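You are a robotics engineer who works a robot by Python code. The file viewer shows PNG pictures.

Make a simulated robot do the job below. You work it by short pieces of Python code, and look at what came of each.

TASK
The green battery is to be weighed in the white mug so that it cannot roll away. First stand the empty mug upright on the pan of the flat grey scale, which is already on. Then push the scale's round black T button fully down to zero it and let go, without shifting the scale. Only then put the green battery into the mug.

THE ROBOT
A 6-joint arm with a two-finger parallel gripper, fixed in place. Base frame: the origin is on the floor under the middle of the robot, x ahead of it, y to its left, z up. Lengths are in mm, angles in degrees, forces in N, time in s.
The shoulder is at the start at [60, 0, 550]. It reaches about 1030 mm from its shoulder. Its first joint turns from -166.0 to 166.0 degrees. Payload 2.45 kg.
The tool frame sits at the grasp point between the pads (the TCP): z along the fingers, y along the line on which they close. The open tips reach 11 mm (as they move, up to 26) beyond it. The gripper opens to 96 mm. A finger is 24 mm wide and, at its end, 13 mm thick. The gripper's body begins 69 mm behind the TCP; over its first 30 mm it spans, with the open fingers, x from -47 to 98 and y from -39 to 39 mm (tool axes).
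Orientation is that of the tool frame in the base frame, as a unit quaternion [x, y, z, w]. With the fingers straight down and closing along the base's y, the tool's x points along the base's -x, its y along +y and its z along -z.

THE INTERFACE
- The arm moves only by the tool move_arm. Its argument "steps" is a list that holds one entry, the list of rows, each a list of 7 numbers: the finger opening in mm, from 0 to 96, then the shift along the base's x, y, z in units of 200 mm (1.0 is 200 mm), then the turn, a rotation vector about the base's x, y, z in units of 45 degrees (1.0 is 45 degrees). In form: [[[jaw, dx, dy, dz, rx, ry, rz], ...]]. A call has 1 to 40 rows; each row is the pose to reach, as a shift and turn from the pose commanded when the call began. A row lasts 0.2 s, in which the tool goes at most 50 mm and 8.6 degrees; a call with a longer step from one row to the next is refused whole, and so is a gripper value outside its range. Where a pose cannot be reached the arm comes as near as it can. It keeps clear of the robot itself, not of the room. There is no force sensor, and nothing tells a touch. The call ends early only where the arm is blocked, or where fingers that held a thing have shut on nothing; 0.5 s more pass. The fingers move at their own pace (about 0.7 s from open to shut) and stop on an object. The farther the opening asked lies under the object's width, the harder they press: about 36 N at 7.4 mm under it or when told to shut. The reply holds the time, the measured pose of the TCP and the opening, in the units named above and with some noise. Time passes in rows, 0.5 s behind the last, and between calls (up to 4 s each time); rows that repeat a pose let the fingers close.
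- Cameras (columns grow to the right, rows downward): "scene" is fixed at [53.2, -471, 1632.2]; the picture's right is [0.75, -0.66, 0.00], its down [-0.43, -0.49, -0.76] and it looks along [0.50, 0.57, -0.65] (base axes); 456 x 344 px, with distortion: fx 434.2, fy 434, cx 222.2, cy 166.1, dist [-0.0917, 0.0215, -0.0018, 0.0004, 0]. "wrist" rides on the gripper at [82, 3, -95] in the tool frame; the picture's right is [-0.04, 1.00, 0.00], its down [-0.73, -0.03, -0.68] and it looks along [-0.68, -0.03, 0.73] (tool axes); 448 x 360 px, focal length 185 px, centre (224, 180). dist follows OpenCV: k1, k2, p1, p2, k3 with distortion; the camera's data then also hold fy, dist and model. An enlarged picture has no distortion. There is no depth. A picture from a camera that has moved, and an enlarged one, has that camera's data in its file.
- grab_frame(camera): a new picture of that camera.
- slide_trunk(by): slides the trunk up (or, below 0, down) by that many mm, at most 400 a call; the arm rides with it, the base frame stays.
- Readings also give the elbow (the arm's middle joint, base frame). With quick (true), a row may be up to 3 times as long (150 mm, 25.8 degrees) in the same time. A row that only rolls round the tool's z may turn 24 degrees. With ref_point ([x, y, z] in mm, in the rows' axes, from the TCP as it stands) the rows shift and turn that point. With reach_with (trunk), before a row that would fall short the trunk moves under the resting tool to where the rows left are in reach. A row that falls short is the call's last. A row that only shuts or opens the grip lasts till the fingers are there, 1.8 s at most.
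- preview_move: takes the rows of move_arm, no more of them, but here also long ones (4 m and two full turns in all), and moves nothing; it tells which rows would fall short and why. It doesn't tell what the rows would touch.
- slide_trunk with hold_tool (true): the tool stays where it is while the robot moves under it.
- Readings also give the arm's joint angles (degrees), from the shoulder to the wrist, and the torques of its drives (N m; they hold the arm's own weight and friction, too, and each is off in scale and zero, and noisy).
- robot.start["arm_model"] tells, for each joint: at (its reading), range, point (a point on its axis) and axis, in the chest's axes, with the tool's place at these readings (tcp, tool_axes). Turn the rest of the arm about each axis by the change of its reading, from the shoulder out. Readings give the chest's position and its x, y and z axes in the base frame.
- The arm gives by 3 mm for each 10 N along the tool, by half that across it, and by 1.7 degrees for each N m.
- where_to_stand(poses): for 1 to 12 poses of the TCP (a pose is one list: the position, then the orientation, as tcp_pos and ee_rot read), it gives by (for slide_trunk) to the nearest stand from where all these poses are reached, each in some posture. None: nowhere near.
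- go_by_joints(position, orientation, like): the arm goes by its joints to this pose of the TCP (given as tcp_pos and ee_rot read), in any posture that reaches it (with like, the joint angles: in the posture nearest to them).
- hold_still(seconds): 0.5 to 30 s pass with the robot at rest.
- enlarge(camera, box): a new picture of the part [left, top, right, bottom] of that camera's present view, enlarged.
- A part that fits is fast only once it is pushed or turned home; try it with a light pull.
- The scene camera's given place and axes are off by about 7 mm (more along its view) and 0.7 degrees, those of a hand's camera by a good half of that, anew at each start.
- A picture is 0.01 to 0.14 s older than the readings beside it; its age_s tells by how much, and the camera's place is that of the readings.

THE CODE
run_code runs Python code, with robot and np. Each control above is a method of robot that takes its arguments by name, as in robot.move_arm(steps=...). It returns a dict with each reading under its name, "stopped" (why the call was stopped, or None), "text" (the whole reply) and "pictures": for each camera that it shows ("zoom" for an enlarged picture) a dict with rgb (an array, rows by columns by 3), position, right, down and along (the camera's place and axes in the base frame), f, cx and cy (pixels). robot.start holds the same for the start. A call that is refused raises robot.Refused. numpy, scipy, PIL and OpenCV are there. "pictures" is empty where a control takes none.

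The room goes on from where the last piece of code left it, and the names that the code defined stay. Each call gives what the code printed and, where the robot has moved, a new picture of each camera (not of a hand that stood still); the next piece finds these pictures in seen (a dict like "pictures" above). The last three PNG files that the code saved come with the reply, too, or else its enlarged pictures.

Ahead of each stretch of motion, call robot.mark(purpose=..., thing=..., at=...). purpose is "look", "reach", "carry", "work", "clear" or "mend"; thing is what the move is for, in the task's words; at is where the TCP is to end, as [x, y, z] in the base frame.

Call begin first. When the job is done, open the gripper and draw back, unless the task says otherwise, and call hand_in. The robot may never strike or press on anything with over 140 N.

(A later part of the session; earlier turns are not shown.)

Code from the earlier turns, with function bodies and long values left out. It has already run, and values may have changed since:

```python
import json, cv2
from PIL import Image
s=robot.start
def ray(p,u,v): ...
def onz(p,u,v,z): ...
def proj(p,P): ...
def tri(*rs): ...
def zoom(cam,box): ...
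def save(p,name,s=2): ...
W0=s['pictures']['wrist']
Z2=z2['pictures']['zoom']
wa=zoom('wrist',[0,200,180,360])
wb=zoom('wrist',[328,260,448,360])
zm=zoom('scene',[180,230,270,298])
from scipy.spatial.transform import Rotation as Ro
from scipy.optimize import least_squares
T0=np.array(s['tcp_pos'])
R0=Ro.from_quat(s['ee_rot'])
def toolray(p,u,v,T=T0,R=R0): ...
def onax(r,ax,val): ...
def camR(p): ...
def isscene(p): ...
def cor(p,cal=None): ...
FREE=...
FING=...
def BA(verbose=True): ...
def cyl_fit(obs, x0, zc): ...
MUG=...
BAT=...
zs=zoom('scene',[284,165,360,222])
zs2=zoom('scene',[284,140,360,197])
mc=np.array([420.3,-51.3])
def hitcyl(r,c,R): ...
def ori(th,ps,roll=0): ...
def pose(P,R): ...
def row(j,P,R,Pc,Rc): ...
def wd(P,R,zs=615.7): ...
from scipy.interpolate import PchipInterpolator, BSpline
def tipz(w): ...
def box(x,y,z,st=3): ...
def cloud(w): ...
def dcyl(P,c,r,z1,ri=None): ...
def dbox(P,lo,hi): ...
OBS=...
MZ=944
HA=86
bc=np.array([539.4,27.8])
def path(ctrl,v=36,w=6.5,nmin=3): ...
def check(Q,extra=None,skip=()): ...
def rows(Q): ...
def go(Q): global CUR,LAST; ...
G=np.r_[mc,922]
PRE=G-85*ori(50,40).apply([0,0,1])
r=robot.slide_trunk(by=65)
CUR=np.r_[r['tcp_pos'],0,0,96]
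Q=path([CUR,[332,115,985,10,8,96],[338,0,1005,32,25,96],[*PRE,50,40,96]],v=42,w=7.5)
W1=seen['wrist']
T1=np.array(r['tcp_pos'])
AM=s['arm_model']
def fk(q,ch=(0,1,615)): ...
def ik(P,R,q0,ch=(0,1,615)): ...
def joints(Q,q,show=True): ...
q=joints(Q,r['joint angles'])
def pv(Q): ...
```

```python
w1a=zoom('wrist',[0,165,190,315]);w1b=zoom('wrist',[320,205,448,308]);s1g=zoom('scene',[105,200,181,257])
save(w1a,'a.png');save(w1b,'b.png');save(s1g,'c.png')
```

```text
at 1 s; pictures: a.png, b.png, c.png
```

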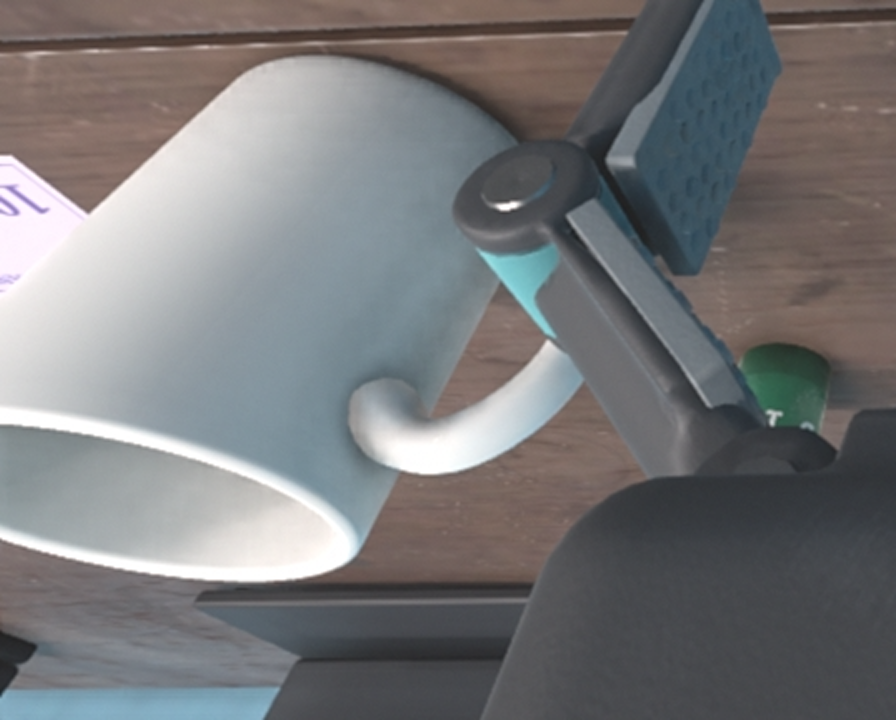

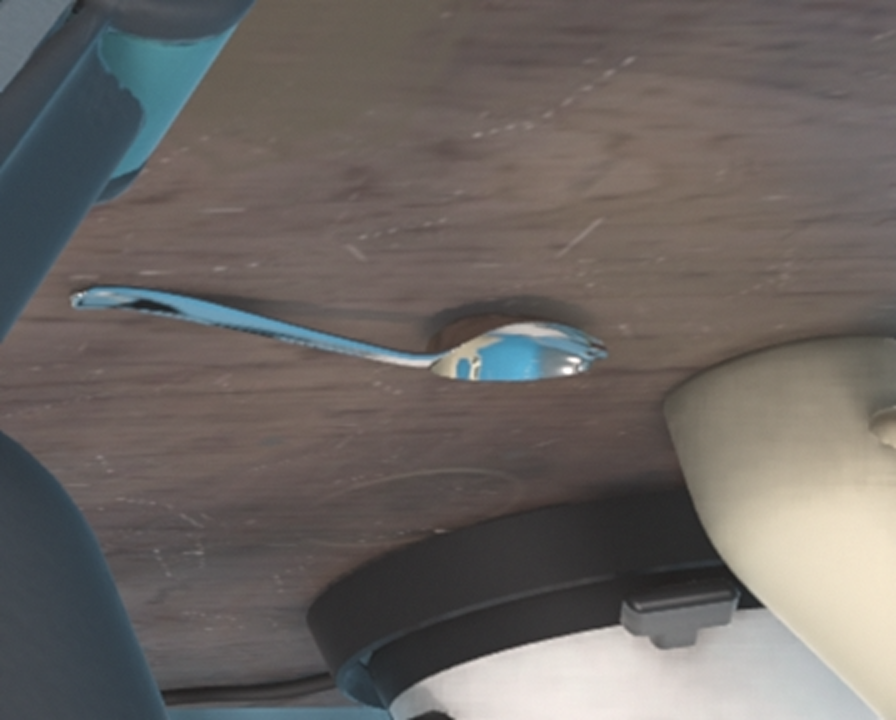

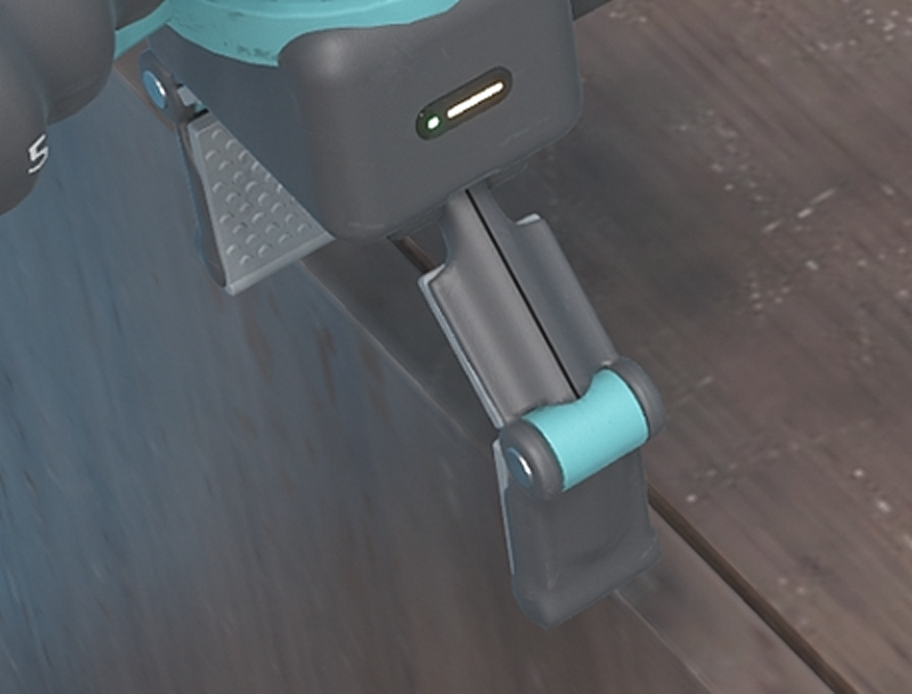

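```python
print(w1a['position'],w1b['position'],W1['position'],wa['position'],wb['position'],W0['position'])
FREE['sp1'][1].append((w1b,73,300));FREE['sp2'][1].append((w1b,605,352));FREE['scr'][1].append((w1b,580,237));FREE['ring'][1].append((w1b,425,495))
FING+=[(s1g,232,294,T1,R0,1,47.9,0),(s1g,495,443,T1,R0,1,-47.9,1)]
ZC,PT=BA()
MUG+=[(w1a,100,206,'side'),(w1a,210,104,'side'),(w1a,465,350,'side'),(w1a,380,510,'side'),(w1a,358,548,'top'),(w1a,100,417,'top'),(w1a,250,463,'top'),(w1a,100,567,'top'),(w1a,250,581,'top')]
x,f=cyl_fit(MUG,[420,-50,41,945],ZC+3);print(x,f)
mc=x[:2];MZ=x[3]+1
BAT+=[(w1a,828,400,'side'),(w1a,785,344,'bot')]
print(cyl_fit(BAT,[545,35,16,905],ZC+.5))
TH=47;G=np.r_[mc,MZ-22];PRE=G+[-20,-17,58]
Q=path([CUR,[338,120,975,6,6,96],[395,20,1005,28,26,96],[*PRE,TH,40,96]],v=42,w=7.5);check(Q)
Q2=path([[*PRE,TH,40,96],[*G,TH,40,96]],v=10);check(Q2)
print(pv(np.vstack([Q,Q2])))
```

```text
[ 252.5  137.5 1006.2] [ 252.5  137.5 1006.2] [ 252.5  137.5 1006.2] [251.9 137.4 942.2] [251.9 137.4 942.2] [251.9 137.4 942.2]
cost 19.624994382850407 88 scene [-3.72, -1.6, 6.82, 0.45, -0.06, -0.35] wrist [0.05, 1.79, -0.85, 0.15, -0.26, 0.28] zc.. [846.1  11.5  11.1 -30.6] 2.58364254706334
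sp1 [565.9 308.5 851. ] [2.9 2.2 2.1] [1.1 1.4 1. ]
sp2 [591.6 449.1 855.7] [3.7 3.8 2.6] [0.8 0.1 0.8]
scr [548.8 424.2 846.1] [3.2 3.5 2.6] [0.6 1.  0.9]
ring [717.4 472.3 846.1] [4.5 3.9 2.6] [2.1 2.8 0.7]
[421.2 -50.2  39.7 939.9] [ 0.1  0.1  2.2 -1.2  2.1 -1.  -0.6 -1.3 -2.  -2.6 -0.8 -1.6 -1.5 -1.
 -1.   4.4  1.8  2.9  0.3]
(array([539.4,  27.2,  16.3, 905.2]), array([ 0.4,  0.1, -0.1, -0.1,  0.1,  0.2, -0.5, -0.3, -0. ]))
13 rows {'mug': (23.8, 11), 'handle': (44.0, 5), 'bat': (136.3, 6), 'counter': (59.2, 0), 'thermos': (376.7, 0), 'uv': (329.2, 12), 'wall': (492.3, 12)} reach 625
10 rows {'mug': (7.4, 5), 'handle': (14.8, 9), 'bat': (112.4, 9), 'counter': (47.3, 9), 'thermos': (398.0, 9), 'uv': (310.3, 9), 'wall': (472.3, 9)} reach 581
every row is in reach
at 1 s; pictures: scene, wrist
```

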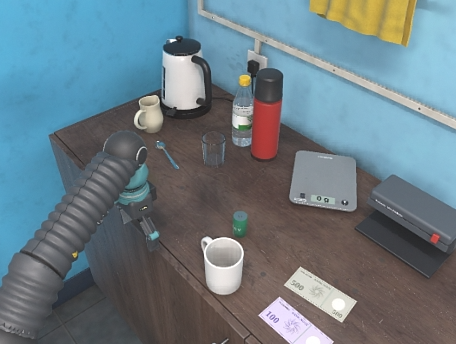

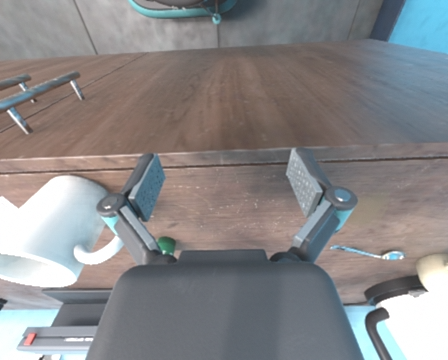

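```python
robot.mark(purpose='reach',thing='white mug',at=G.tolist())
r=go(Q);T2=np.array(r['tcp_pos']);R2=Ro.from_quat(r['ee_rot'])
W2=robot.grab_frame(camera='wrist')['pictures']['wrist'];save(W2,'a.png')
```

```text
t: 4.4
tcp_pos: [400.1, -68.5, 979.3]
ee_rot: [-0.314, 0.862, 0.137, 0.373]
grip_width: 95.7
joint angles: [38.6, -18.5, 0.0, 98.1, 45.7, 89.1, -74.7]
joint torques: [-1.29, -4.26, 2.35, -9.49, 0.71, -0.22, -0.26]
elbow: [-14.3, 59.8, 1023.4]
joints allow a turn about the tool's z of: [240.0, -90.0]
trunk travel left (down, up): [-150.0, 0.0]
chest position: [-1.6, 0.5, 615.1]
chest axes: [[1.0, 0.0, 0.0], [0.0, 1.0, -0.0001], [0.0, 0.0001, 1.0]]
cmd [401.2 -67.2 976.9  47.   40.   96. ] rot err [-0.   0.2  0.1]
at 4 s; pictures: scene, wrist, a.png
```

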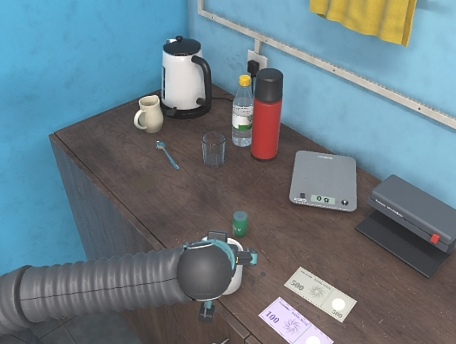

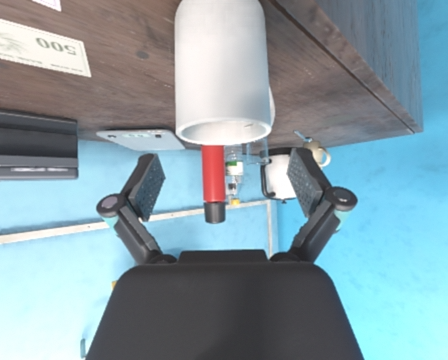

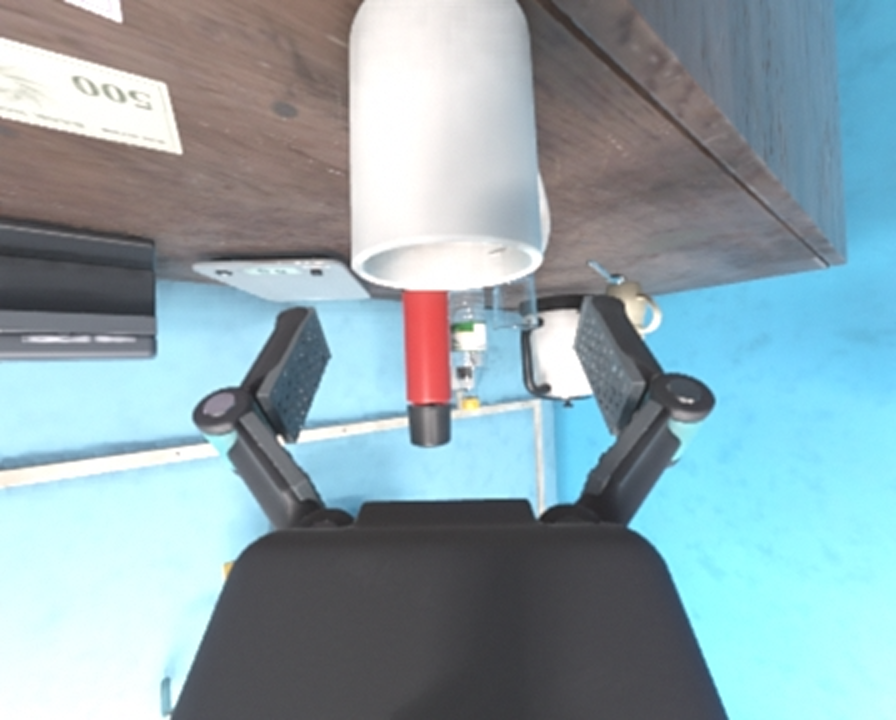

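```python
w2a=zoom('wrist',[130,0,320,153]);w2b=zoom('wrist',[90,100,190,180]);w2c=zoom('wrist',[0,0,170,137]);s2n=zoom('scene',[255,255,365,338])
save(w2a,'a.png');save(w2b,'b.png')
Image.fromarray(np.vstack([cv2.resize(w2c['rgb'],None,fx=2,fy=2,interpolation=2),cv2.resize(s2n['rgb'],None,fx=2,fy=2,interpolation=2)[:,:896]])).save('c.png')
print(w2a['position'],R2.inv().apply(w2a['position']-T2),R0.inv().apply(w1a['position']-T1),R0.inv().apply(wa['position']-T0))
print(fk(r['joint angles'])[0],fk([-26.0, -14.3, 0.0, 94.4, 0.0, 100.0, 26.0])[0])
```

```text
[ 300.9 -146.5  983.9] [ 82.9   4.2 -95.1] [ 85.    2.4 -95.2] [ 84.9   3.3 -95.9]
[399.4 -67.1 979.5] [336.  135.5 912. ]
at 4 s; pictures: a.png, b.png, c.png
```

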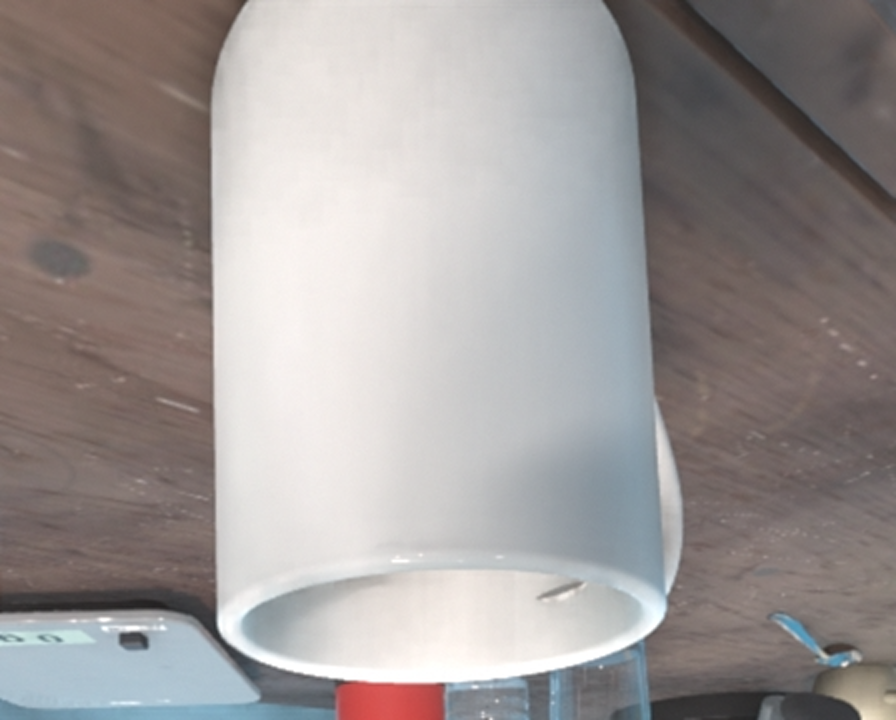

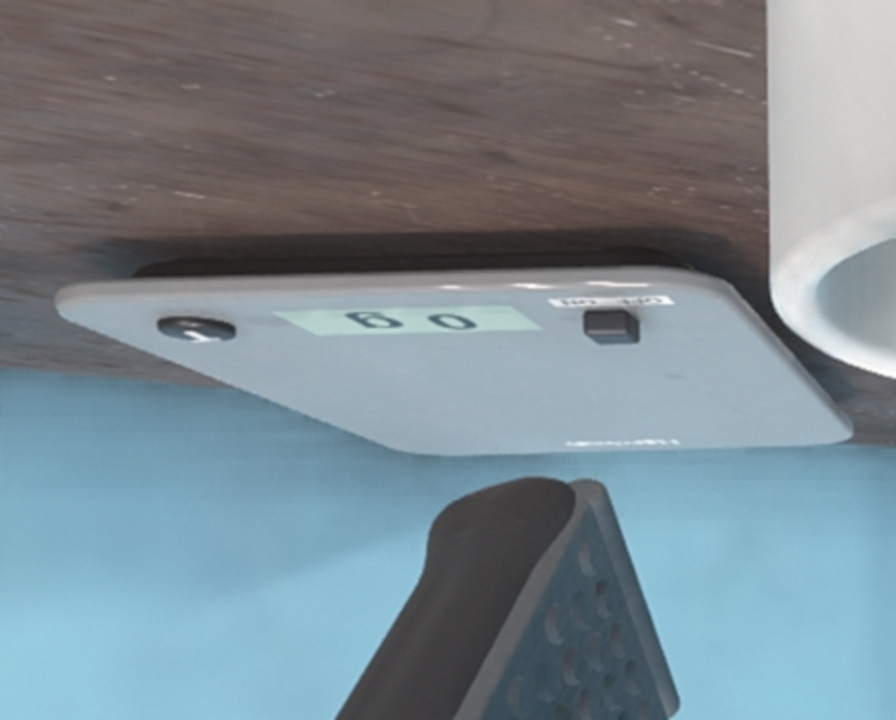

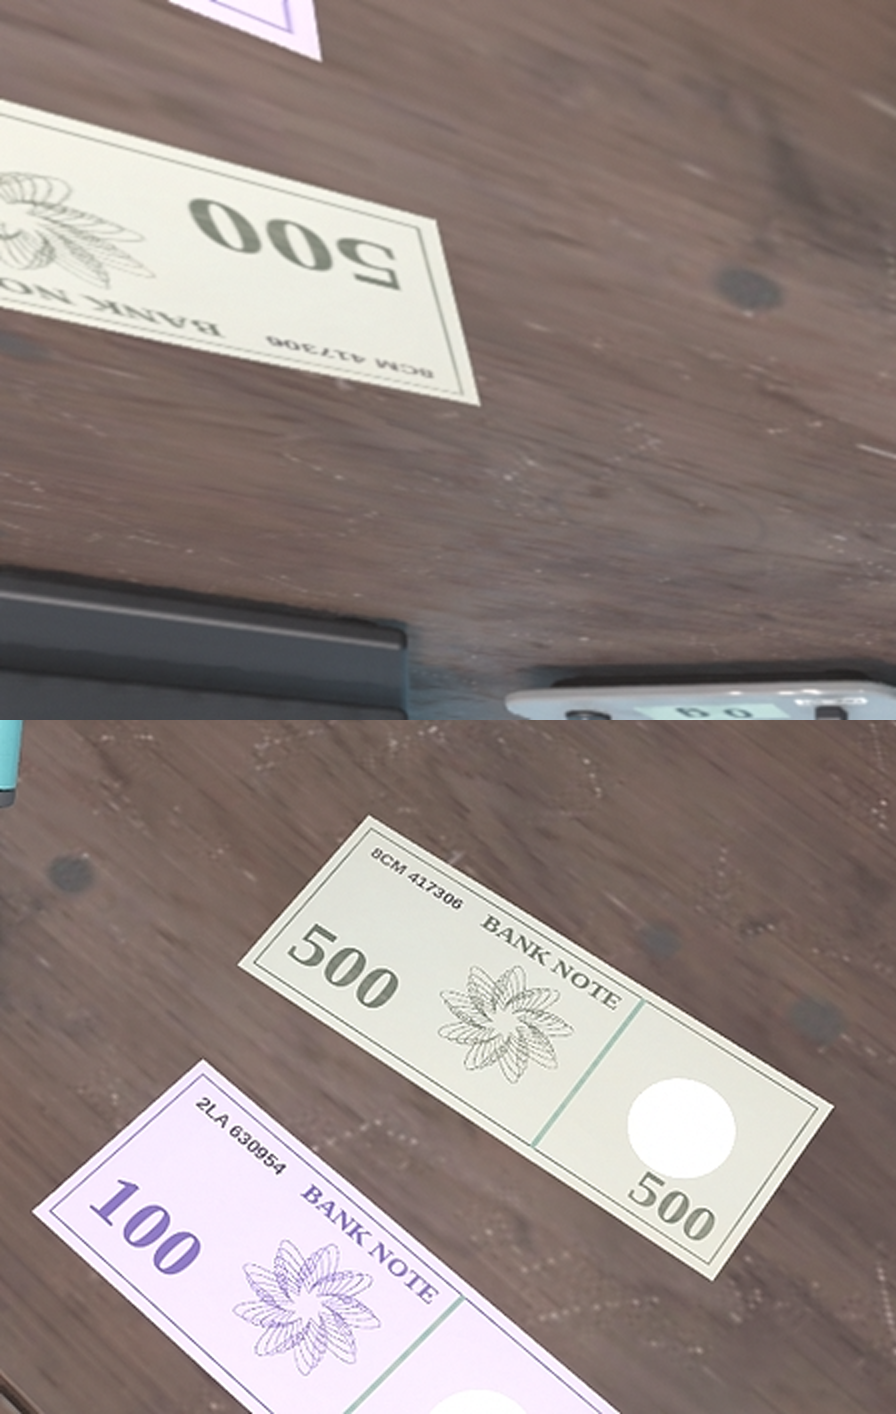

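```python
FREE.update({'n1':(True,[(w2c,480,405),(s2n,368,815-720)]),'n2':(True,[(w2c,436,220),(s2n,238,964-720)]),'n3':(True,[(w2c,322,61),(s2n,203,1059-720)]),'n4':(True,[(w1a,10,156),(s2n,32,1212-720)]),
'spot':(True,[(w2c,749,289),(s2n,70,874-720),(zm,838,446),(w2a,59,259)]),
'dFL':(False,[(w2b,510,306),(zs,318,431)]),'dFR':(False,[(w2b,272,312),(zs,606,474)]),'dBL':(False,[(w2b,543,329),(zs,325,356)]),'dBR':(False,[(w2b,317,335),(zs,608,398)]),
'T':(False,[(w2b,197,331),(zs,727,450)]),'lab':(False,[(w2b,664,295),(zs,122,417)]),'sspot':(False,[(w2b,675,376),(zs,263,161)]),'hex':(False,[(w2b,623,443),(zs2,498,215)])})
FREE['sp1'][1].append((w2a,772,616))
ZC,PT=BA()
MUG2=[m for m in MUG if m[3]=='side']+[(w2a,213,300,'side'),(w2a,217,580,'side'),(w2a,648,300,'side'),(w2a,663,560,'side'),(zm,244,235,'side'),(zm,643,235,'side'),(w2a,440,683,'top'),(zm,443,74,'top')]
x,f=cyl_fit(MUG2,[420,-50,41,945],ZC+3);print(x,f)
# rim top from near and far crest
for uv in((440,563),(440,683)):
    o,d=ray(cor(w2a),uv[0]/2,uv[1]/2)
    L=np.linalg.norm(x[:2]-o[:2])
    print([o[2]+d[2]/np.linalg.norm(d[:2])*(L+k) for k in(-37,37)])
o,d1=ray(cor(w2a),241/2,625/2);o,d2=ray(cor(w2a),643/2,607/2);print('inner r',L*np.sin(abs(np.arctan2(d1[1],d1[0])-np.arctan2(d2[1],d2[0]))/2))
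print('mug in tool',R2.inv().apply(np.r_[x[:2],920]-w2a['position'])+[84.9,3.3,-95.9])
```

```text
cost 29.134050746649436 180 scene [-5.02, -3.49, 8.39, 0.48, -0.1, -0.87] wrist [-0.38, 2.91, -2.76, 0.28, -0.07, 0.27] zc.. [849.3  11.5  10.2 -32.2] 1.2535518405020893
sp1 [564.1 308.8 853.6] [2.  1.9 1.6] [2.2 1.3 0.9 2.5]
sp2 [588.3 448.2 858.6] [2.8 3.3 1.9] [0.7 0.1 0.7]
scr [545.3 422.7 849.4] [2.  2.5 1.3] [0.7 0.9 0.8]
ring [713.3 471.7 849.3] [2.9 3.2 1.3] [1.6 2.2 0.6]
n1 [ 576.6 -131.1  849.4] [2.5 1.2 1.3] [0.2 0.2]
n2 [ 513.5 -141.   849.4] [2.1 1.  1.3] [0.2 0.2]
n3 [ 485.5 -155.   849.4] [2.  1.  1.3] [0.3 0.3]
n4 [ 419.6 -157.8  849.3] [1.6 1.3 1.3] [1.9 1.9]
spot [499.8 -91.5 849.4] [1.8 0.9 1.3] [0.3 0.5 0.1 0.2]
dFL [735.4 -20.6 869.9] [3.7 1.9 2.3] [0.2 0.2]
dFR [772.5 -68.  869.3] [3.9 1.7 2.3] [0. 0.]
dBL [754.2  -6.6 870. ] [3.8 2.  2.3] [0.1 0.1]
dBR [790.9 -54.1 869.6] [4.1 1.9 2.4] [0.1 0.1]
T [796.3 -81.  870.8] [4.1 1.7 2.3] [0.3 0.3]
lab [706.6   8.8 869.9] [3.5 2.  2.3] [0.1 0.1]
sspot [792.8  44.4 869.6] [4.2 2.4 2.6] [0.1 0.1]
hex [902.1  66.4 870.3] [5.2 2.9 3. ] [0.4 0.4]
[420.8 -50.3  38.6 947.6] [-0.5  0.6 -0.5 -1.1 -0.  -0.8  0.   0.5 -0.8  0.2 -0.1  0.6  1.   0.8
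 -0.1  0.4]
[np.float64(946.2178424457394), np.float64(921.0677644473888)]
[np.float64(962.7665198682356), np.float64(947.8671253598161)]
inner r 35.31276088103075
mug in tool [26.4 -0.4 59.9]
at 4 s; pictures: none, as the robot has not moved
```

```python
mc=x[:2];MZ=947.5
G=np.array([421.6,-50.0,923.5])
Q=path([CUR,[*G,TH,40,96]],v=14);check(Q)
Q=np.vstack([Q,Q[-1],[*G,TH,40,66],[*G,TH,40,66]])
robot.mark(purpose='reach',thing='white mug',at=G.tolist())
r=go(Q);TG=np.array(r['tcp_pos'])
W3=robot.grab_frame(camera='wrist')['pictures']['wrist'];save(W3,'a.png');save(zoom('scene',[160,200,300,320]),'b.png')
```

```text
7 rows {'mug': (7.2, 3), 'handle': (14.0, 6), 'bat': (112.7, 6), 'counter': (51.9, 6), 'thermos': (397.6, 6), 'uv': (310.0, 6), 'wall': (471.9, 6)} reach 580
t: 7.0
tcp_pos: [419.9, -51.0, 925.5]
ee_rot: [-0.313, 0.863, 0.137, 0.373]
grip_width: 78.1
joint angles: [33.2, -19.2, 0.0, 106.8, 45.2, 79.7, -76.5]
joint torques: [-1.01, -3.98, 2.26, -9.74, 0.69, 0.11, -0.34]
elbow: [-20.8, 51.5, 1022.3]
joints allow a turn about the tool's z of: [250.0, -90.0]
trunk travel left (down, up): [-150.0, 0.0]
chest position: [-1.6, 0.4, 615.1]
chest axes: [[1.0, 0.0, 0.0], [0.0, 1.0, 0.0], [0.0, 0.0, 1.0]]
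cmd [421.6 -50.  923.5  47.   40.   66. ] rot err [ 0.   0.3 -0.1]
at 7 s; pictures: scene, wrist, a.png, b.png
```

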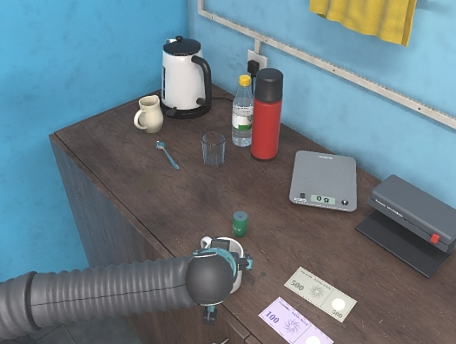

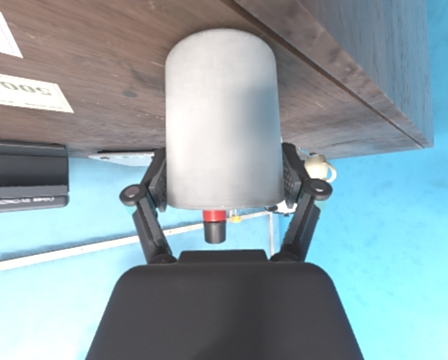

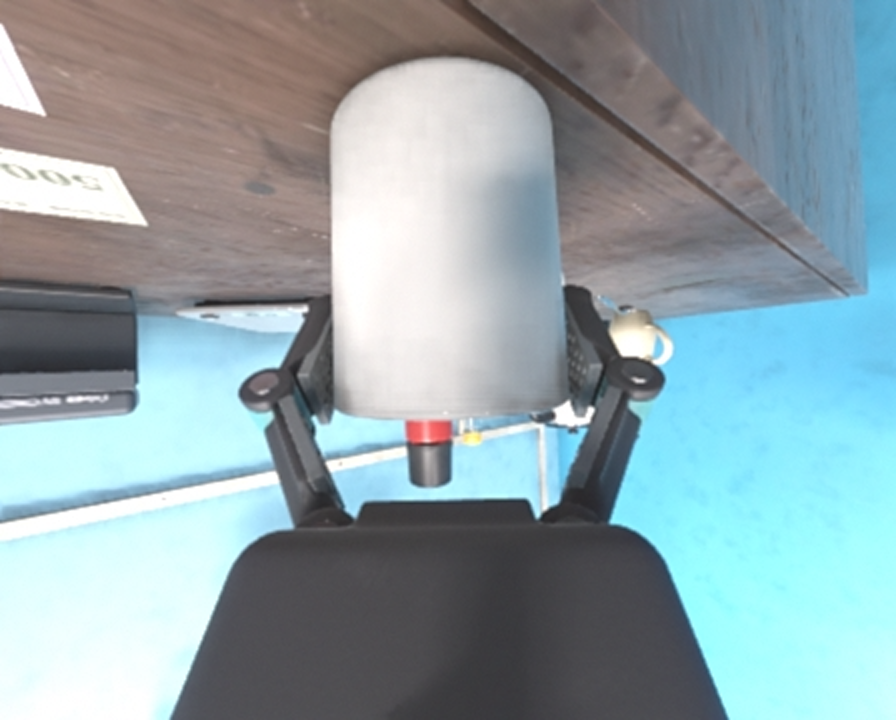

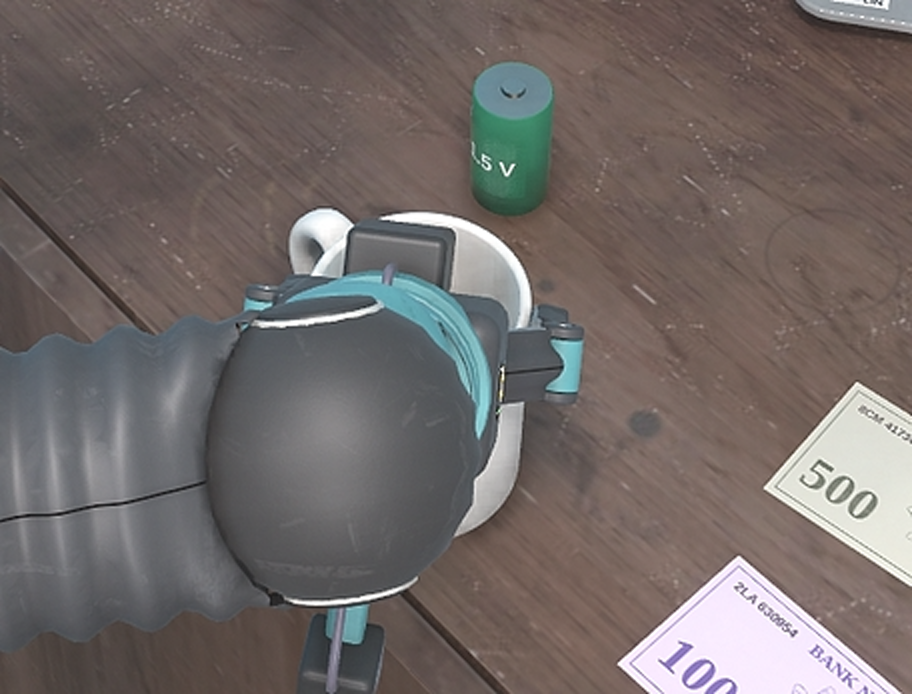

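```python
ZP=869.7
cs=np.array([onz(cor(Z2),*uv,ZP)[:2] for uv in((86,252),(350,290),(346,82),(114,57))]);SC=cs.mean(0);print(cs,SC)
w3a=zoom('wrist',[130,0,320,153])
# held mug as points in the tool frame
ang=np.arange(0,6.28,.2)
mp=[[*(mc+40*np.array([np.cos(a),np.sin(a)])),z] for a in ang for z in(849,880,915,947)]+[[*(mc+k*np.array([np.cos(np.radians(HA)),np.sin(np.radians(HA))])),z] for k in(50,60,72) for z in(860,900,935)]
HELD=ori(TH,40).inv().apply(np.array(mp)-G)
PL=np.array([813,20,G[2]+20.4])
Q=path([CUR,[423,-50,1015,TH,38,66],[520,-35,1030,TH,24,66],[740,8,1000,TH,4,66],[811,20,985,TH,2,66],[813,20,PL[2]+14,TH,2,66]],v=40,w=7)
check(Q,HELD,skip=('mug','handle'));print(pv(Q));print(Q[:,:5])
```

```text
[[ 692.5   15.5]
 [ 796.9 -117.3]
 [ 973.6   14.1]
 [ 863.8  145. ]] [831.7  14.3]
18 rows {'bat': (38.9, 7), 'counter': (6.3, 0), 'thermos': (94.4, 16), 'uv': (97.7, 17), 'wall': (84.6, 17)} reach 775
every row is in reach
[[ 421.7  -50.   927.8   47.    39.9]
 [ 422.4  -49.9  939.9   47.    39.6]
 [ 425.2  -49.5  958.7   47.    38.8]
 [ 433.1  -48.3  982.2   47.    37.3]
 [ 451.7  -45.4 1005.    47.    34.3]
 [ 482.1  -40.3 1018.    47.    30.2]
 [ 518.1  -34.1 1021.3   47.    25.8]
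 [ 556.2  -27.3 1020.4   47.    21.6]
 [ 595.1  -20.  1017.6   47.    17.6]
 [ 633.9  -12.7 1013.5   47.    13.9]
 [ 671.7   -5.5 1008.7   47.    10.7]
 [ 707.4    1.3 1003.4   47.     7.8]
 [ 740.2    7.4  998.1   47.     5.6]
 [ 768.9   12.6  992.1   47.     3.9]
 [ 792.1   16.7  984.1   47.     2.7]
 [ 807.2   19.2  972.9   47.     2.2]
 [ 812.4   19.9  962.1   47.     2. ]
 [ 813.    20.   957.9   47.     2. ]]
at 7 s; pictures: scene, wrist, 079_zoom.png
```

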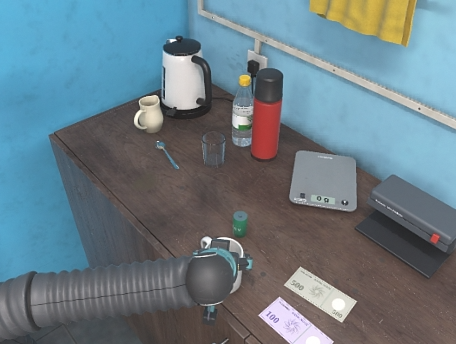

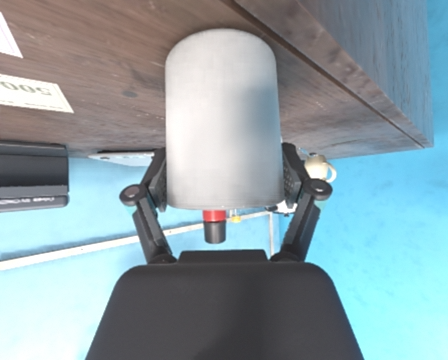

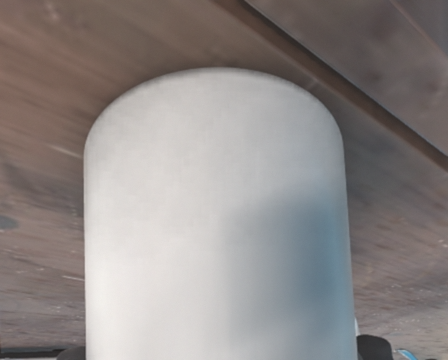

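```python
robot.mark(purpose='carry',thing='white mug',at=PL.tolist())
r=go(Q);T4=np.array(r['tcp_pos']);R4=Ro.from_quat(r['ee_rot'])
w4a=zoom('wrist',[130,0,320,153]);w4b=zoom('wrist',[0,0,190,153]);s4=zoom('scene',[270,110,400,220])
save(w4a,'a.png');save(w4b,'b.png');save(s4,'c.png')
print(w4a['position'],R4.inv().apply(w4a['position']-T4),w3a['position'])
```

```text
t: 11.1
tcp_pos: [810.8, 19.9, 959.0]
ee_rot: [-0.017, 0.917, 0.007, 0.399]
grip_width: 78.1
joint angles: [-1.3, 28.4, 0.0, 44.9, 0.6, 59.8, -0.8]
joint torques: [-0.88, -21.35, 2.48, -11.21, -0.04, -1.5, -0.26]
elbow: [294.5, 6.7, 961.1]
joints allow a turn about the tool's z of: [170.0, -170.0]
trunk travel left (down, up): [-150.0, 0.0]
chest position: [-1.5, 0.5, 615.1]
chest axes: [[1.0, 0.0, -0.0002], [0.0, 1.0, -0.0001], [0.0002, 0.0001, 1.0]]
cmd [813.   20.  957.9  47.    2.   66. ] rot err [-0.  -0.   0.1]
[683.7  17.6 963.5] [ 83.3   2.4 -96.1] [ 321.1 -129.4  931. ]
at 11 s; pictures: scene, wrist, a.png, b.png, c.png
```

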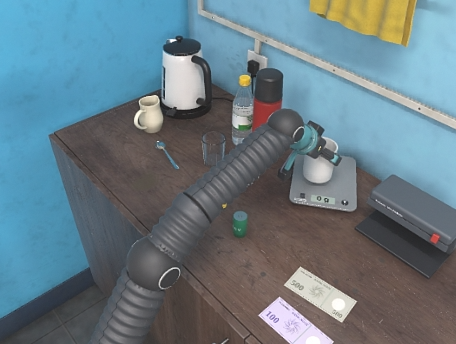

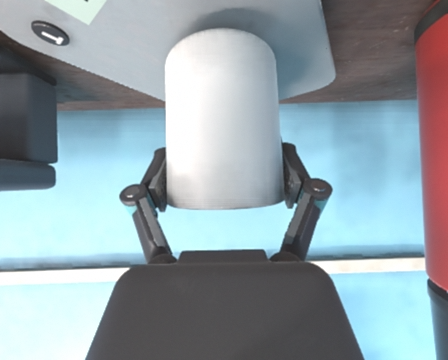

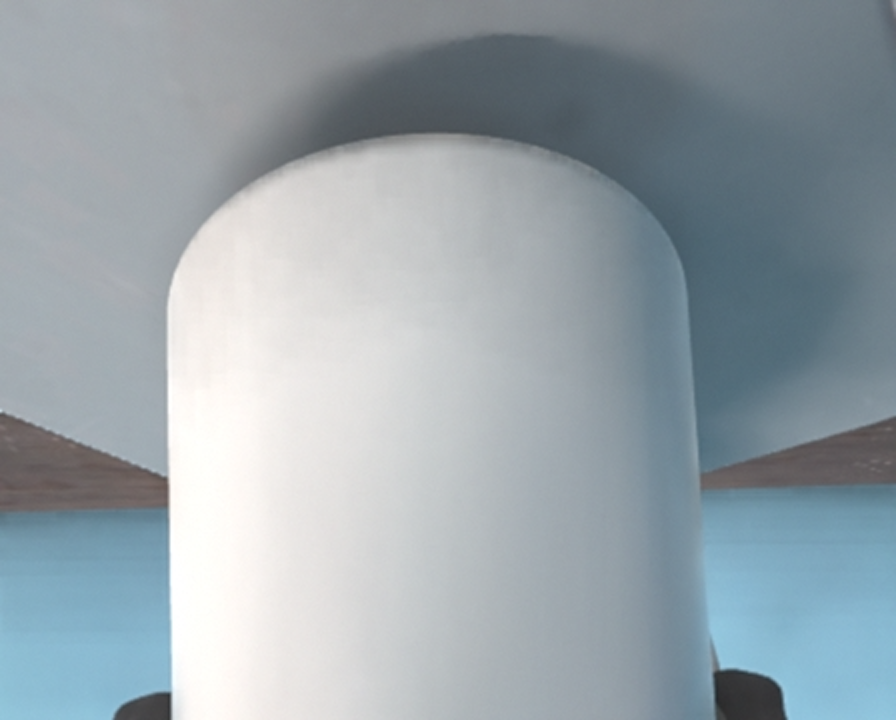

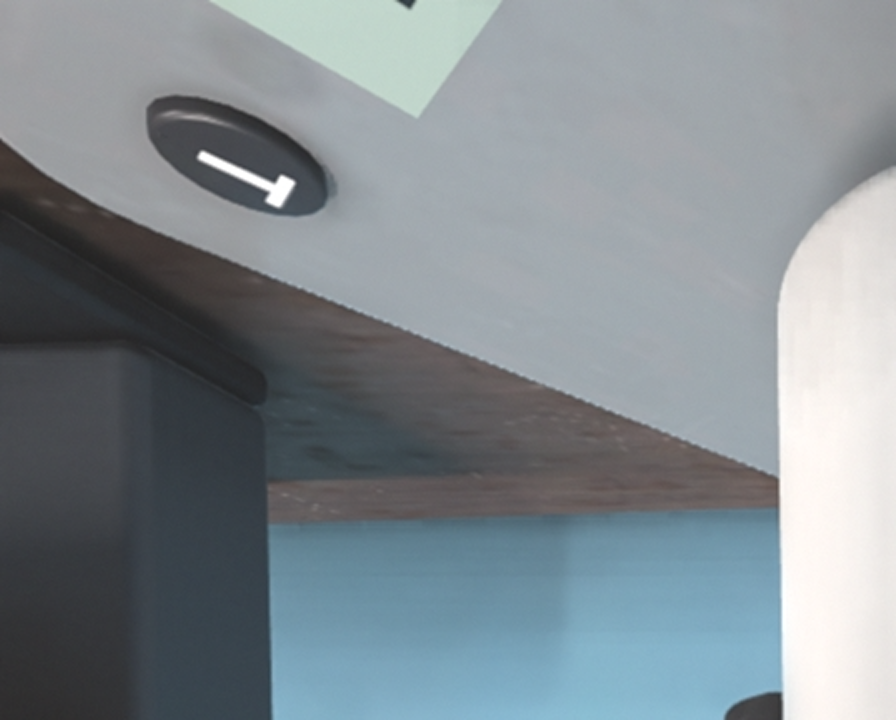

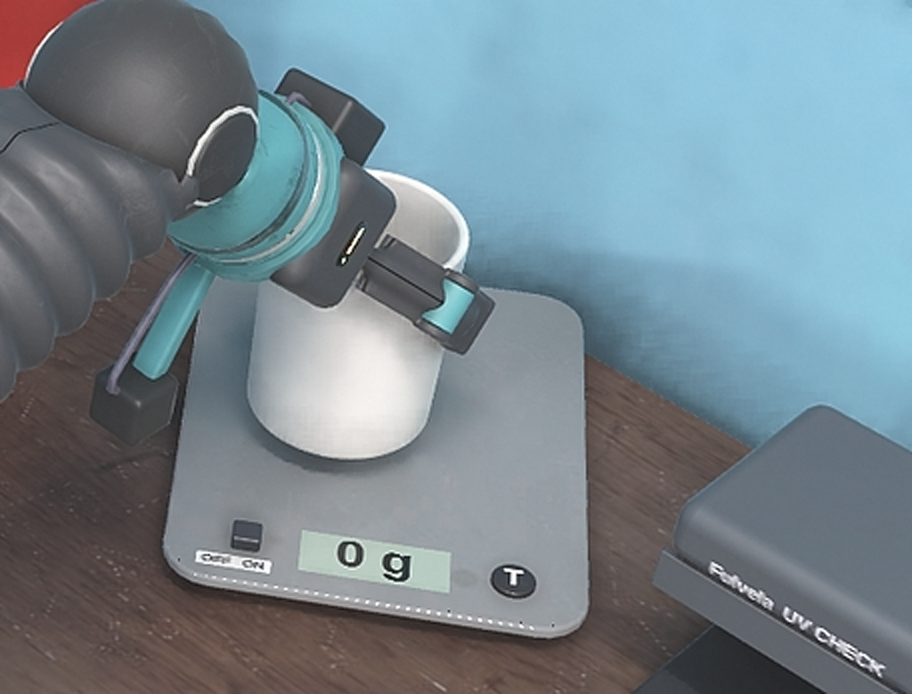

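```python
FREE['dBR'][1].append((w4b,418,119));FREE['T'][1].append((w4b,238,162))
FREE['Tfoot']=(False,[(w4b,200,156),(zs,727,461),(w2b,203,332)]);FREE['Ttop']=(False,[(w4b,280,191),(zs,728,433)])
ZC,PT=BA()
for uv in((148,125),(327,195),(200,110),(270,212),(260,135),(200,186)):
    P=onz(cor(w4b),uv[0]/2,uv[1]/2,PT['Tfoot'][2]);print(P,np.linalg.norm(P[:2]-PT['T'][:2]))
```

```text
cost 34.617652319867624 201 scene [-5.38, -3.3, 8.73, 0.48, -0.07, -0.79] wrist [0.2, 2.38, -3.26, -0.06, -0.3, 0.22] zc.. [850.8  11.5   9.9 -32.5] 1.0384563160893252
sp1 [564.  307.8 854.9] [1.9 1.6 1.5] [2.5 1.7 1.  3.9]
sp2 [588.1 446.9 859.6] [2.6 2.8 1.8] [0.9 0.1 1. ]
scr [544.6 420.9 850.8] [1.8 1.9 1.1] [0.8 1.  1.1]
ring [712.7 469.9 850.8] [2.4 2.3 1.1] [1.8 2.3 0.5]
n1 [ 575.2 -131.9  850.8] [1.7 1.1 1.1] [0.2 0.2]
n2 [ 512.2 -141.5  850.8] [1.5 1.  1.1] [0.3 0.3]
n3 [ 484.2 -155.3  850.8] [1.5 0.9 1.1] [0.3 0.3]
n4 [ 418.8 -158.2  850.8] [1.3 1.2 1. ] [1.5 1.5]
spot [498.7 -92.2 850.9] [1.2 0.8 1.1] [0.3 0.5 0.1 0.2]
dFL [732.2 -22.9 872.9] [2.4 1.5 1.9] [0. 0.]
dFR [769.  -70.  872.4] [2.5 1.4 2. ] [0.1 0.1]
dBL [750.8  -9.1 873.2] [2.5 1.5 2. ] [0.1 0.1]
dBR [786.8 -56.7 873.5] [1.4 1.  1.5] [0.5 0.3 0.6]
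T [792.  -83.4 874.4] [1.3 1.1 1.4] [0.4 0.4 0.2]
lab [703.6   6.4 872.9] [2.3 1.5 1.9] [0.3 0.3]
sspot [788.9  41.3 873.3] [2.7 1.8 2.1] [0.1 0.1]
hex [896.7  62.5 874.8] [3.4 2.  2.4] [0.1 0.1]
Tfoot [788.6 -84.7 875.6] [1.3 1.1 1.4] [1.1 1.1 1.8]
Ttop [795.  -80.8 876.1] [1.4 1.2 1.5] [0. 0.]
[784.8 -87.6 875.6] 8.383749208944911
[796.4 -75.8 875.6] 8.716582660575133
[782.9 -79.6 875.6] 9.857374548804062
[799.1 -85.8 875.6] 7.444422952710724
[786.7 -75.9 875.6] 9.203321137895049
[794.2 -90.6 875.6] 7.5324433983438865
at 11 s; pictures: none, as the robot has not moved
```

```python
PL=np.array([813,19.5,CUR[2]-11.5])
robot.mark(purpose='carry',thing='white mug',at=PL.tolist())
r=go(path([CUR,[*PL,TH,2,66]],v=5))
w5a=zoom('wrist',[130,0,320,153]);w5b=zoom('wrist',[0,0,190,153]);s5=zoom('scene',[270,110,400,220])
save(w5a,'a.png');save(w5b,'b.png');save(s5,'c.png');print(w5a['position'])
```

```text
t: 12.2
tcp_pos: [811.5, 18.7, 947.0]
ee_rot: [-0.017, 0.917, 0.007, 0.399]
grip_width: 78.1
joint angles: [-1.2, 27.4, 0.0, 48.4, 0.7, 57.2, -1.0]
joint torques: [-0.83, -22.3, 2.29, -11.88, -0.02, -1.55, -0.3]
elbow: [288.1, 4.7, 969.5]
joints allow a turn about the tool's z of: [170.0, -170.0]
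trunk travel left (down, up): [-150.0, 0.0]
chest position: [-1.4, 0.5, 615.1]
chest axes: [[1.0, 0.0, -0.0003], [0.0, 1.0, -0.0001], [0.0003, 0.0001, 1.0]]
cmd [813.   19.5 946.4  47.    2.   66. ] rot err [-0.  -0.   0.1]
[684.6  17.  951.9]
at 12 s; pictures: scene, wrist, a.png, b.png, c.png
```

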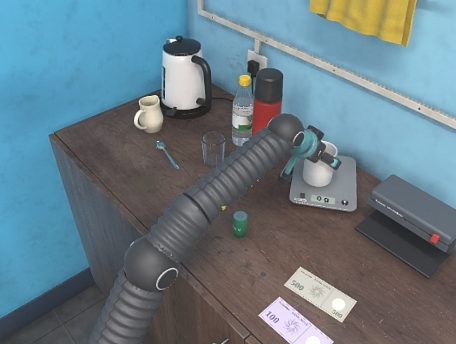

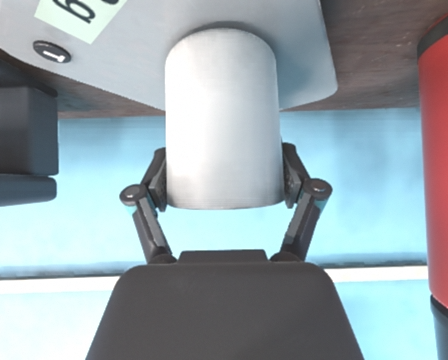

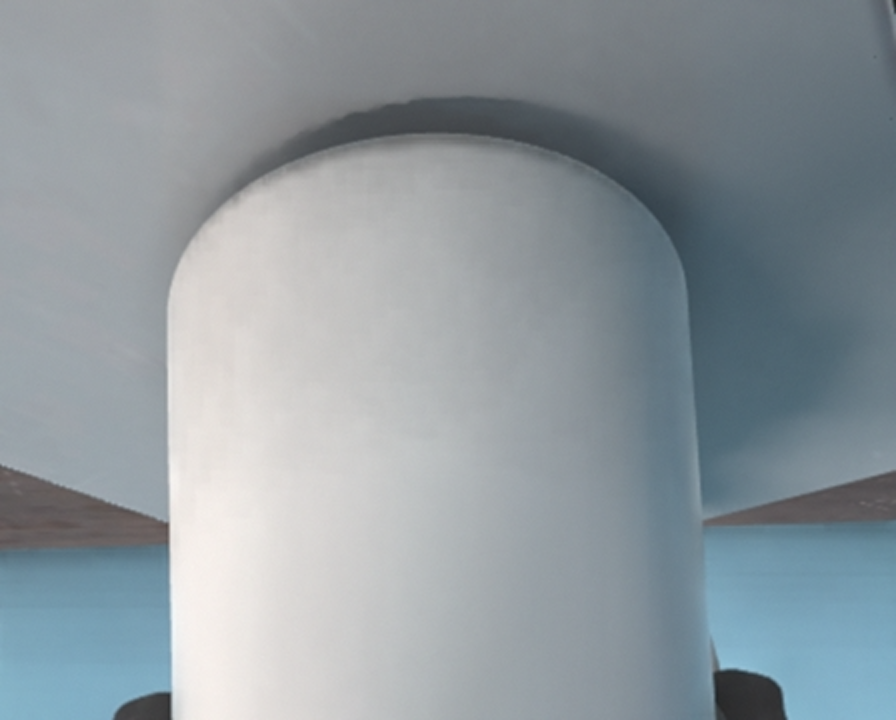

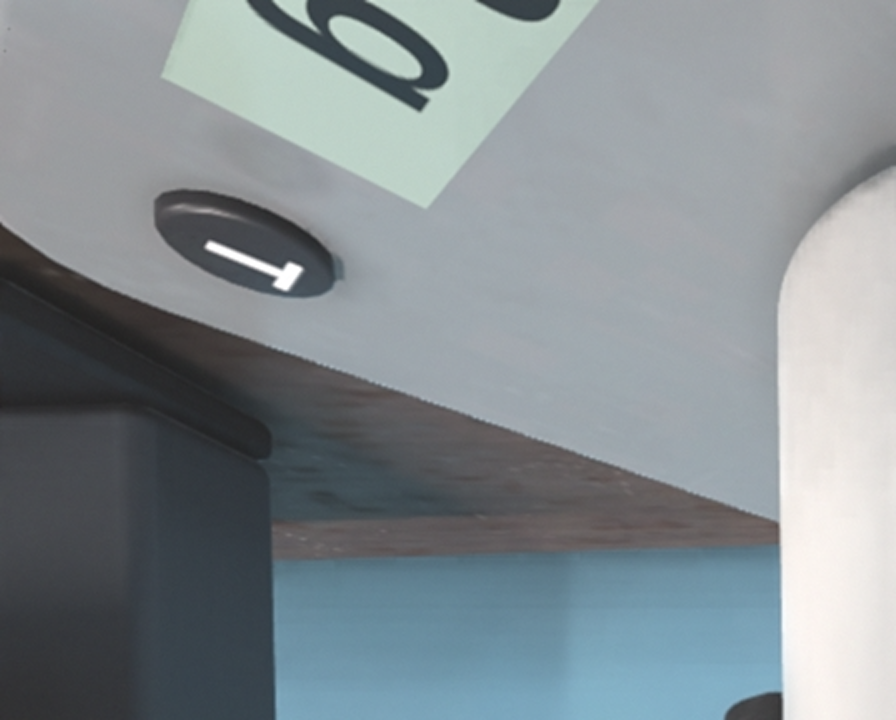

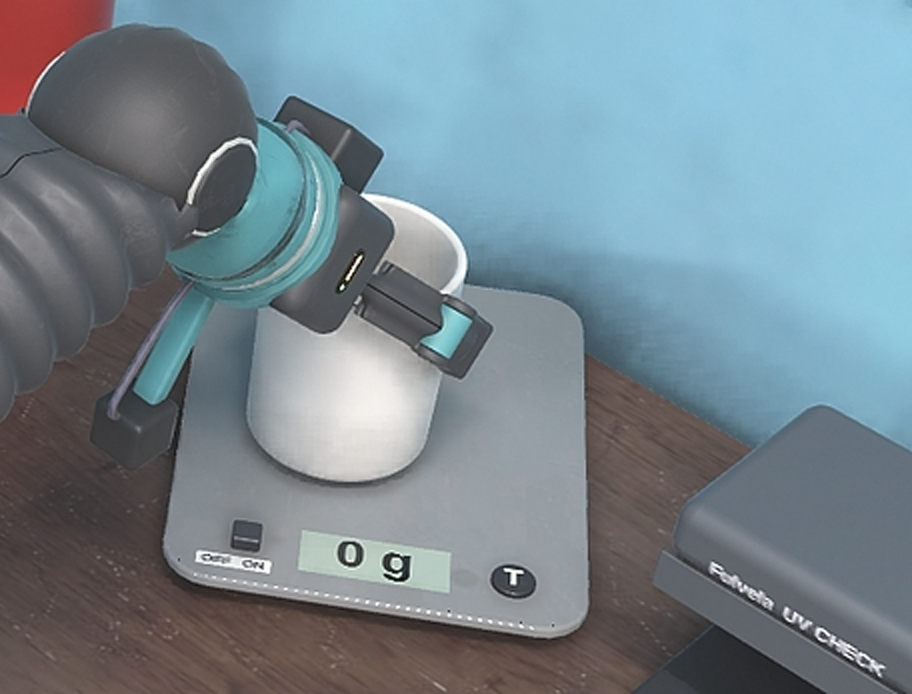

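```python
w5c=zoom('wrist',[260,0,400,112]);save(w5c,'a.png')
FREE['dBR'][1].append((w5b,427,209));FREE['dFR'][1].append((w5b,161,77));FREE['T'][1].append((w5b,245,251));FREE['Ttop'][1].append((w5b,288,276));del FREE['Tfoot']
ZC,PT=BA()
```

```text
cost 32.54137026802856 204 scene [-5.31, -3.31, 7.98, 0.49, -0.07, -0.8] wrist [0.09, 2.41, -3.23, -0.04, -0.26, 0.21] zc.. [850.6  11.5   9.9 -32.5] 1.034230267420928
sp1 [564.2 308.1 854.8] [1.9 1.6 1.5] [2.5 1.6 1.  3.7]
sp2 [588.4 447.5 859.5] [2.6 2.8 1.8] [0.9 0.1 1. ]
scr [544.9 421.5 850.6] [1.8 1.9 1. ] [0.8 1.  1.1]
ring [713.2 470.6 850.6] [2.4 2.3 1.1] [1.8 2.3 0.5]
n1 [ 575.7 -131.8  850.6] [1.7 1.1 1. ] [0.3 0.3]
n2 [ 512.6 -141.5  850.6] [1.5 1.  1. ] [0.3 0.3]
n3 [ 484.5 -155.3  850.6] [1.5 0.9 1. ] [0.4 0.4]
n4 [ 419.  -158.3  850.6] [1.3 1.2 1. ] [1.5 1.5]
spot [499.  -92.1 850.6] [1.2 0.8 1. ] [0.4 0.5 0.2 0.3]
dFL [732.9 -22.6 872.6] [2.4 1.4 1.9] [0.2 0.2]
dFR [769.2 -70.2 872.9] [1.2 1.1 1.3] [0.6 0.1 0.6]
dBL [751.5  -8.8 872.9] [2.5 1.5 2. ] [0. 0.]
dBR [787.3 -56.6 873.5] [1.3 1.  1.4] [0.8 0.2 0.6 0.4]
T [792.4 -83.4 874.4] [1.2 1.1 1.2] [0.6 0.4 0.4 0.3]
lab [704.3   6.7 872.6] [2.3 1.5 1.9] [0.2 0.2]
sspot [789.7  41.7 872.9] [2.7 1.7 2.1] [0. 0.]
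hex [897.7  63.  874.4] [3.4 2.  2.4] [0.2 0.2]
Ttop [795.5 -80.8 875.9] [1.3 1.2 1.3] [0.4 0.1 0.3]
at 12 s; pictures: a.png
```

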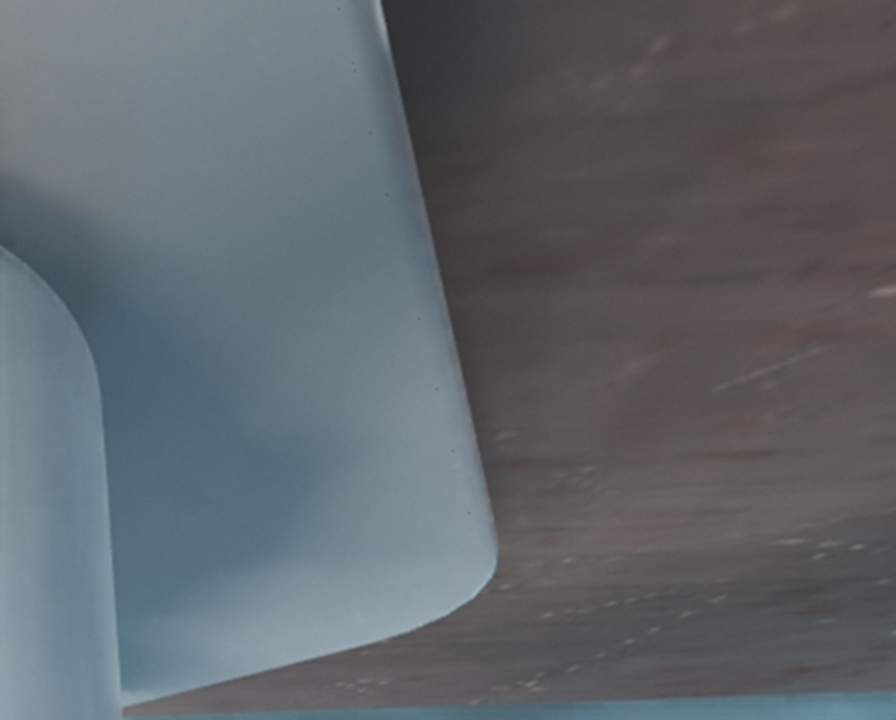

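```python
def width(pa,A,pb,B,z):
    a=[onz(cor(pa),u/2,v/2,z)[:2] for u,v in A];b=[onz(cor(pb),u/2,v/2,z)[:2] for u,v in B]
    d=(a[1]-a[0]);d/=np.linalg.norm(d);n=np.array([-d[1],d[0]]);return np.round([abs((k-a[0])@n) for k in b],1),round(np.degrees(np.arctan2(d[1],d[0])),1)
print('scene',width(zs,[(871,480),(861,10)],zs,[(65,350),(112,10)],870))
for z in(866,868,870,872): print(z,width(w5b,[(150,311),(750,511)],w5c,[(390,40),(487,480)],z),np.linalg.norm(onz(cor(w5b),161/2,77/2,z)-onz(cor(w5b),427/2,209/2,z)))
print(np.linalg.norm(onz(cor(zs),606/2,474/2,871)-onz(cor(zs),608/2,398/2,871)))
# mug's lower edge in the wrist view, on the counter and now
for p,v in((w3a,135),(w5a,133)):
    o,d=ray(cor(p),435/2,v/2);o,d1=ray(cor(p),170/2,500/2);o,d2=ray(cor(p),702/2,500/2)
    L=39.3/np.sin(abs(np.arctan2(d1[1],d1[0])-np.arctan2(d2[1],d2[0]))/2)
    print(L,o,[o[2]+d[2]/np.linalg.norm(d[:2])*(L-k) for k in(39.3,36)])
```

```text
scene (array([169.3, 170.6]), np.float64(36.6))
866 (array([176.5, 175.4]), np.float64(37.1)) 25.093170465914675
868 (array([172.5, 171.4]), np.float64(37.1)) 24.52499724030807
870 (array([168.5, 167.4]), np.float64(37.1)) 23.95682401470139
872 (array([164.6, 163.5]), np.float64(37.1)) 23.388650789094783
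23.48640325340453
134.29822394941323 [ 318.6 -131.4  933.4] [np.float64(854.5725931259183), np.float64(851.8328880483053)]
134.46204768205772 [681.4  17.  954.3] [np.float64(875.6930200624139), np.float64(872.9660956594589)]
at 12 s; pictures: none, as the robot has not moved
```

```python
PL=np.array([813,19.5,CUR[2]-3])
robot.mark(purpose='carry',thing='white mug',at=PL.tolist())
r=go(path([CUR,[*PL,TH,2,66]],v=5,nmin=2))
w6a=zoom('wrist',[130,0,320,153]);w6b=zoom('wrist',[0,0,190,153]);s6=zoom('scene',[270,110,400,220])
save(w6a,'a.png');save(w6b,'b.png');save(s6,'c.png');print(w6a['position'])
```

```text
t: 12.8
tcp_pos: [812.8, 19.5, 945.5]
ee_rot: [-0.018, 0.917, 0.008, 0.398]
grip_width: 78.1
joint angles: [-1.2, 27.4, 0.0, 48.8, 0.7, 56.9, -1.0]
joint torques: [-0.61, -22.59, 2.23, -11.44, 0.04, -1.63, -0.29]
elbow: [288.1, 4.7, 969.5]
joints allow a turn about the tool's z of: [170.0, -170.0]
trunk travel left (down, up): [-150.0, 0.0]
chest position: [-1.4, 0.5, 615.1]
chest axes: [[1.0, 0.0, -0.0003], [0.0, 1.0, -0.0001], [0.0003, 0.0001, 1.0]]
cmd [813.   19.5 943.4  47.    2.   66. ] rot err [0.  0.1 0.3]
[685.9  17.  949.1]
at 13 s; pictures: scene, wrist, a.png, b.png, c.png
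```

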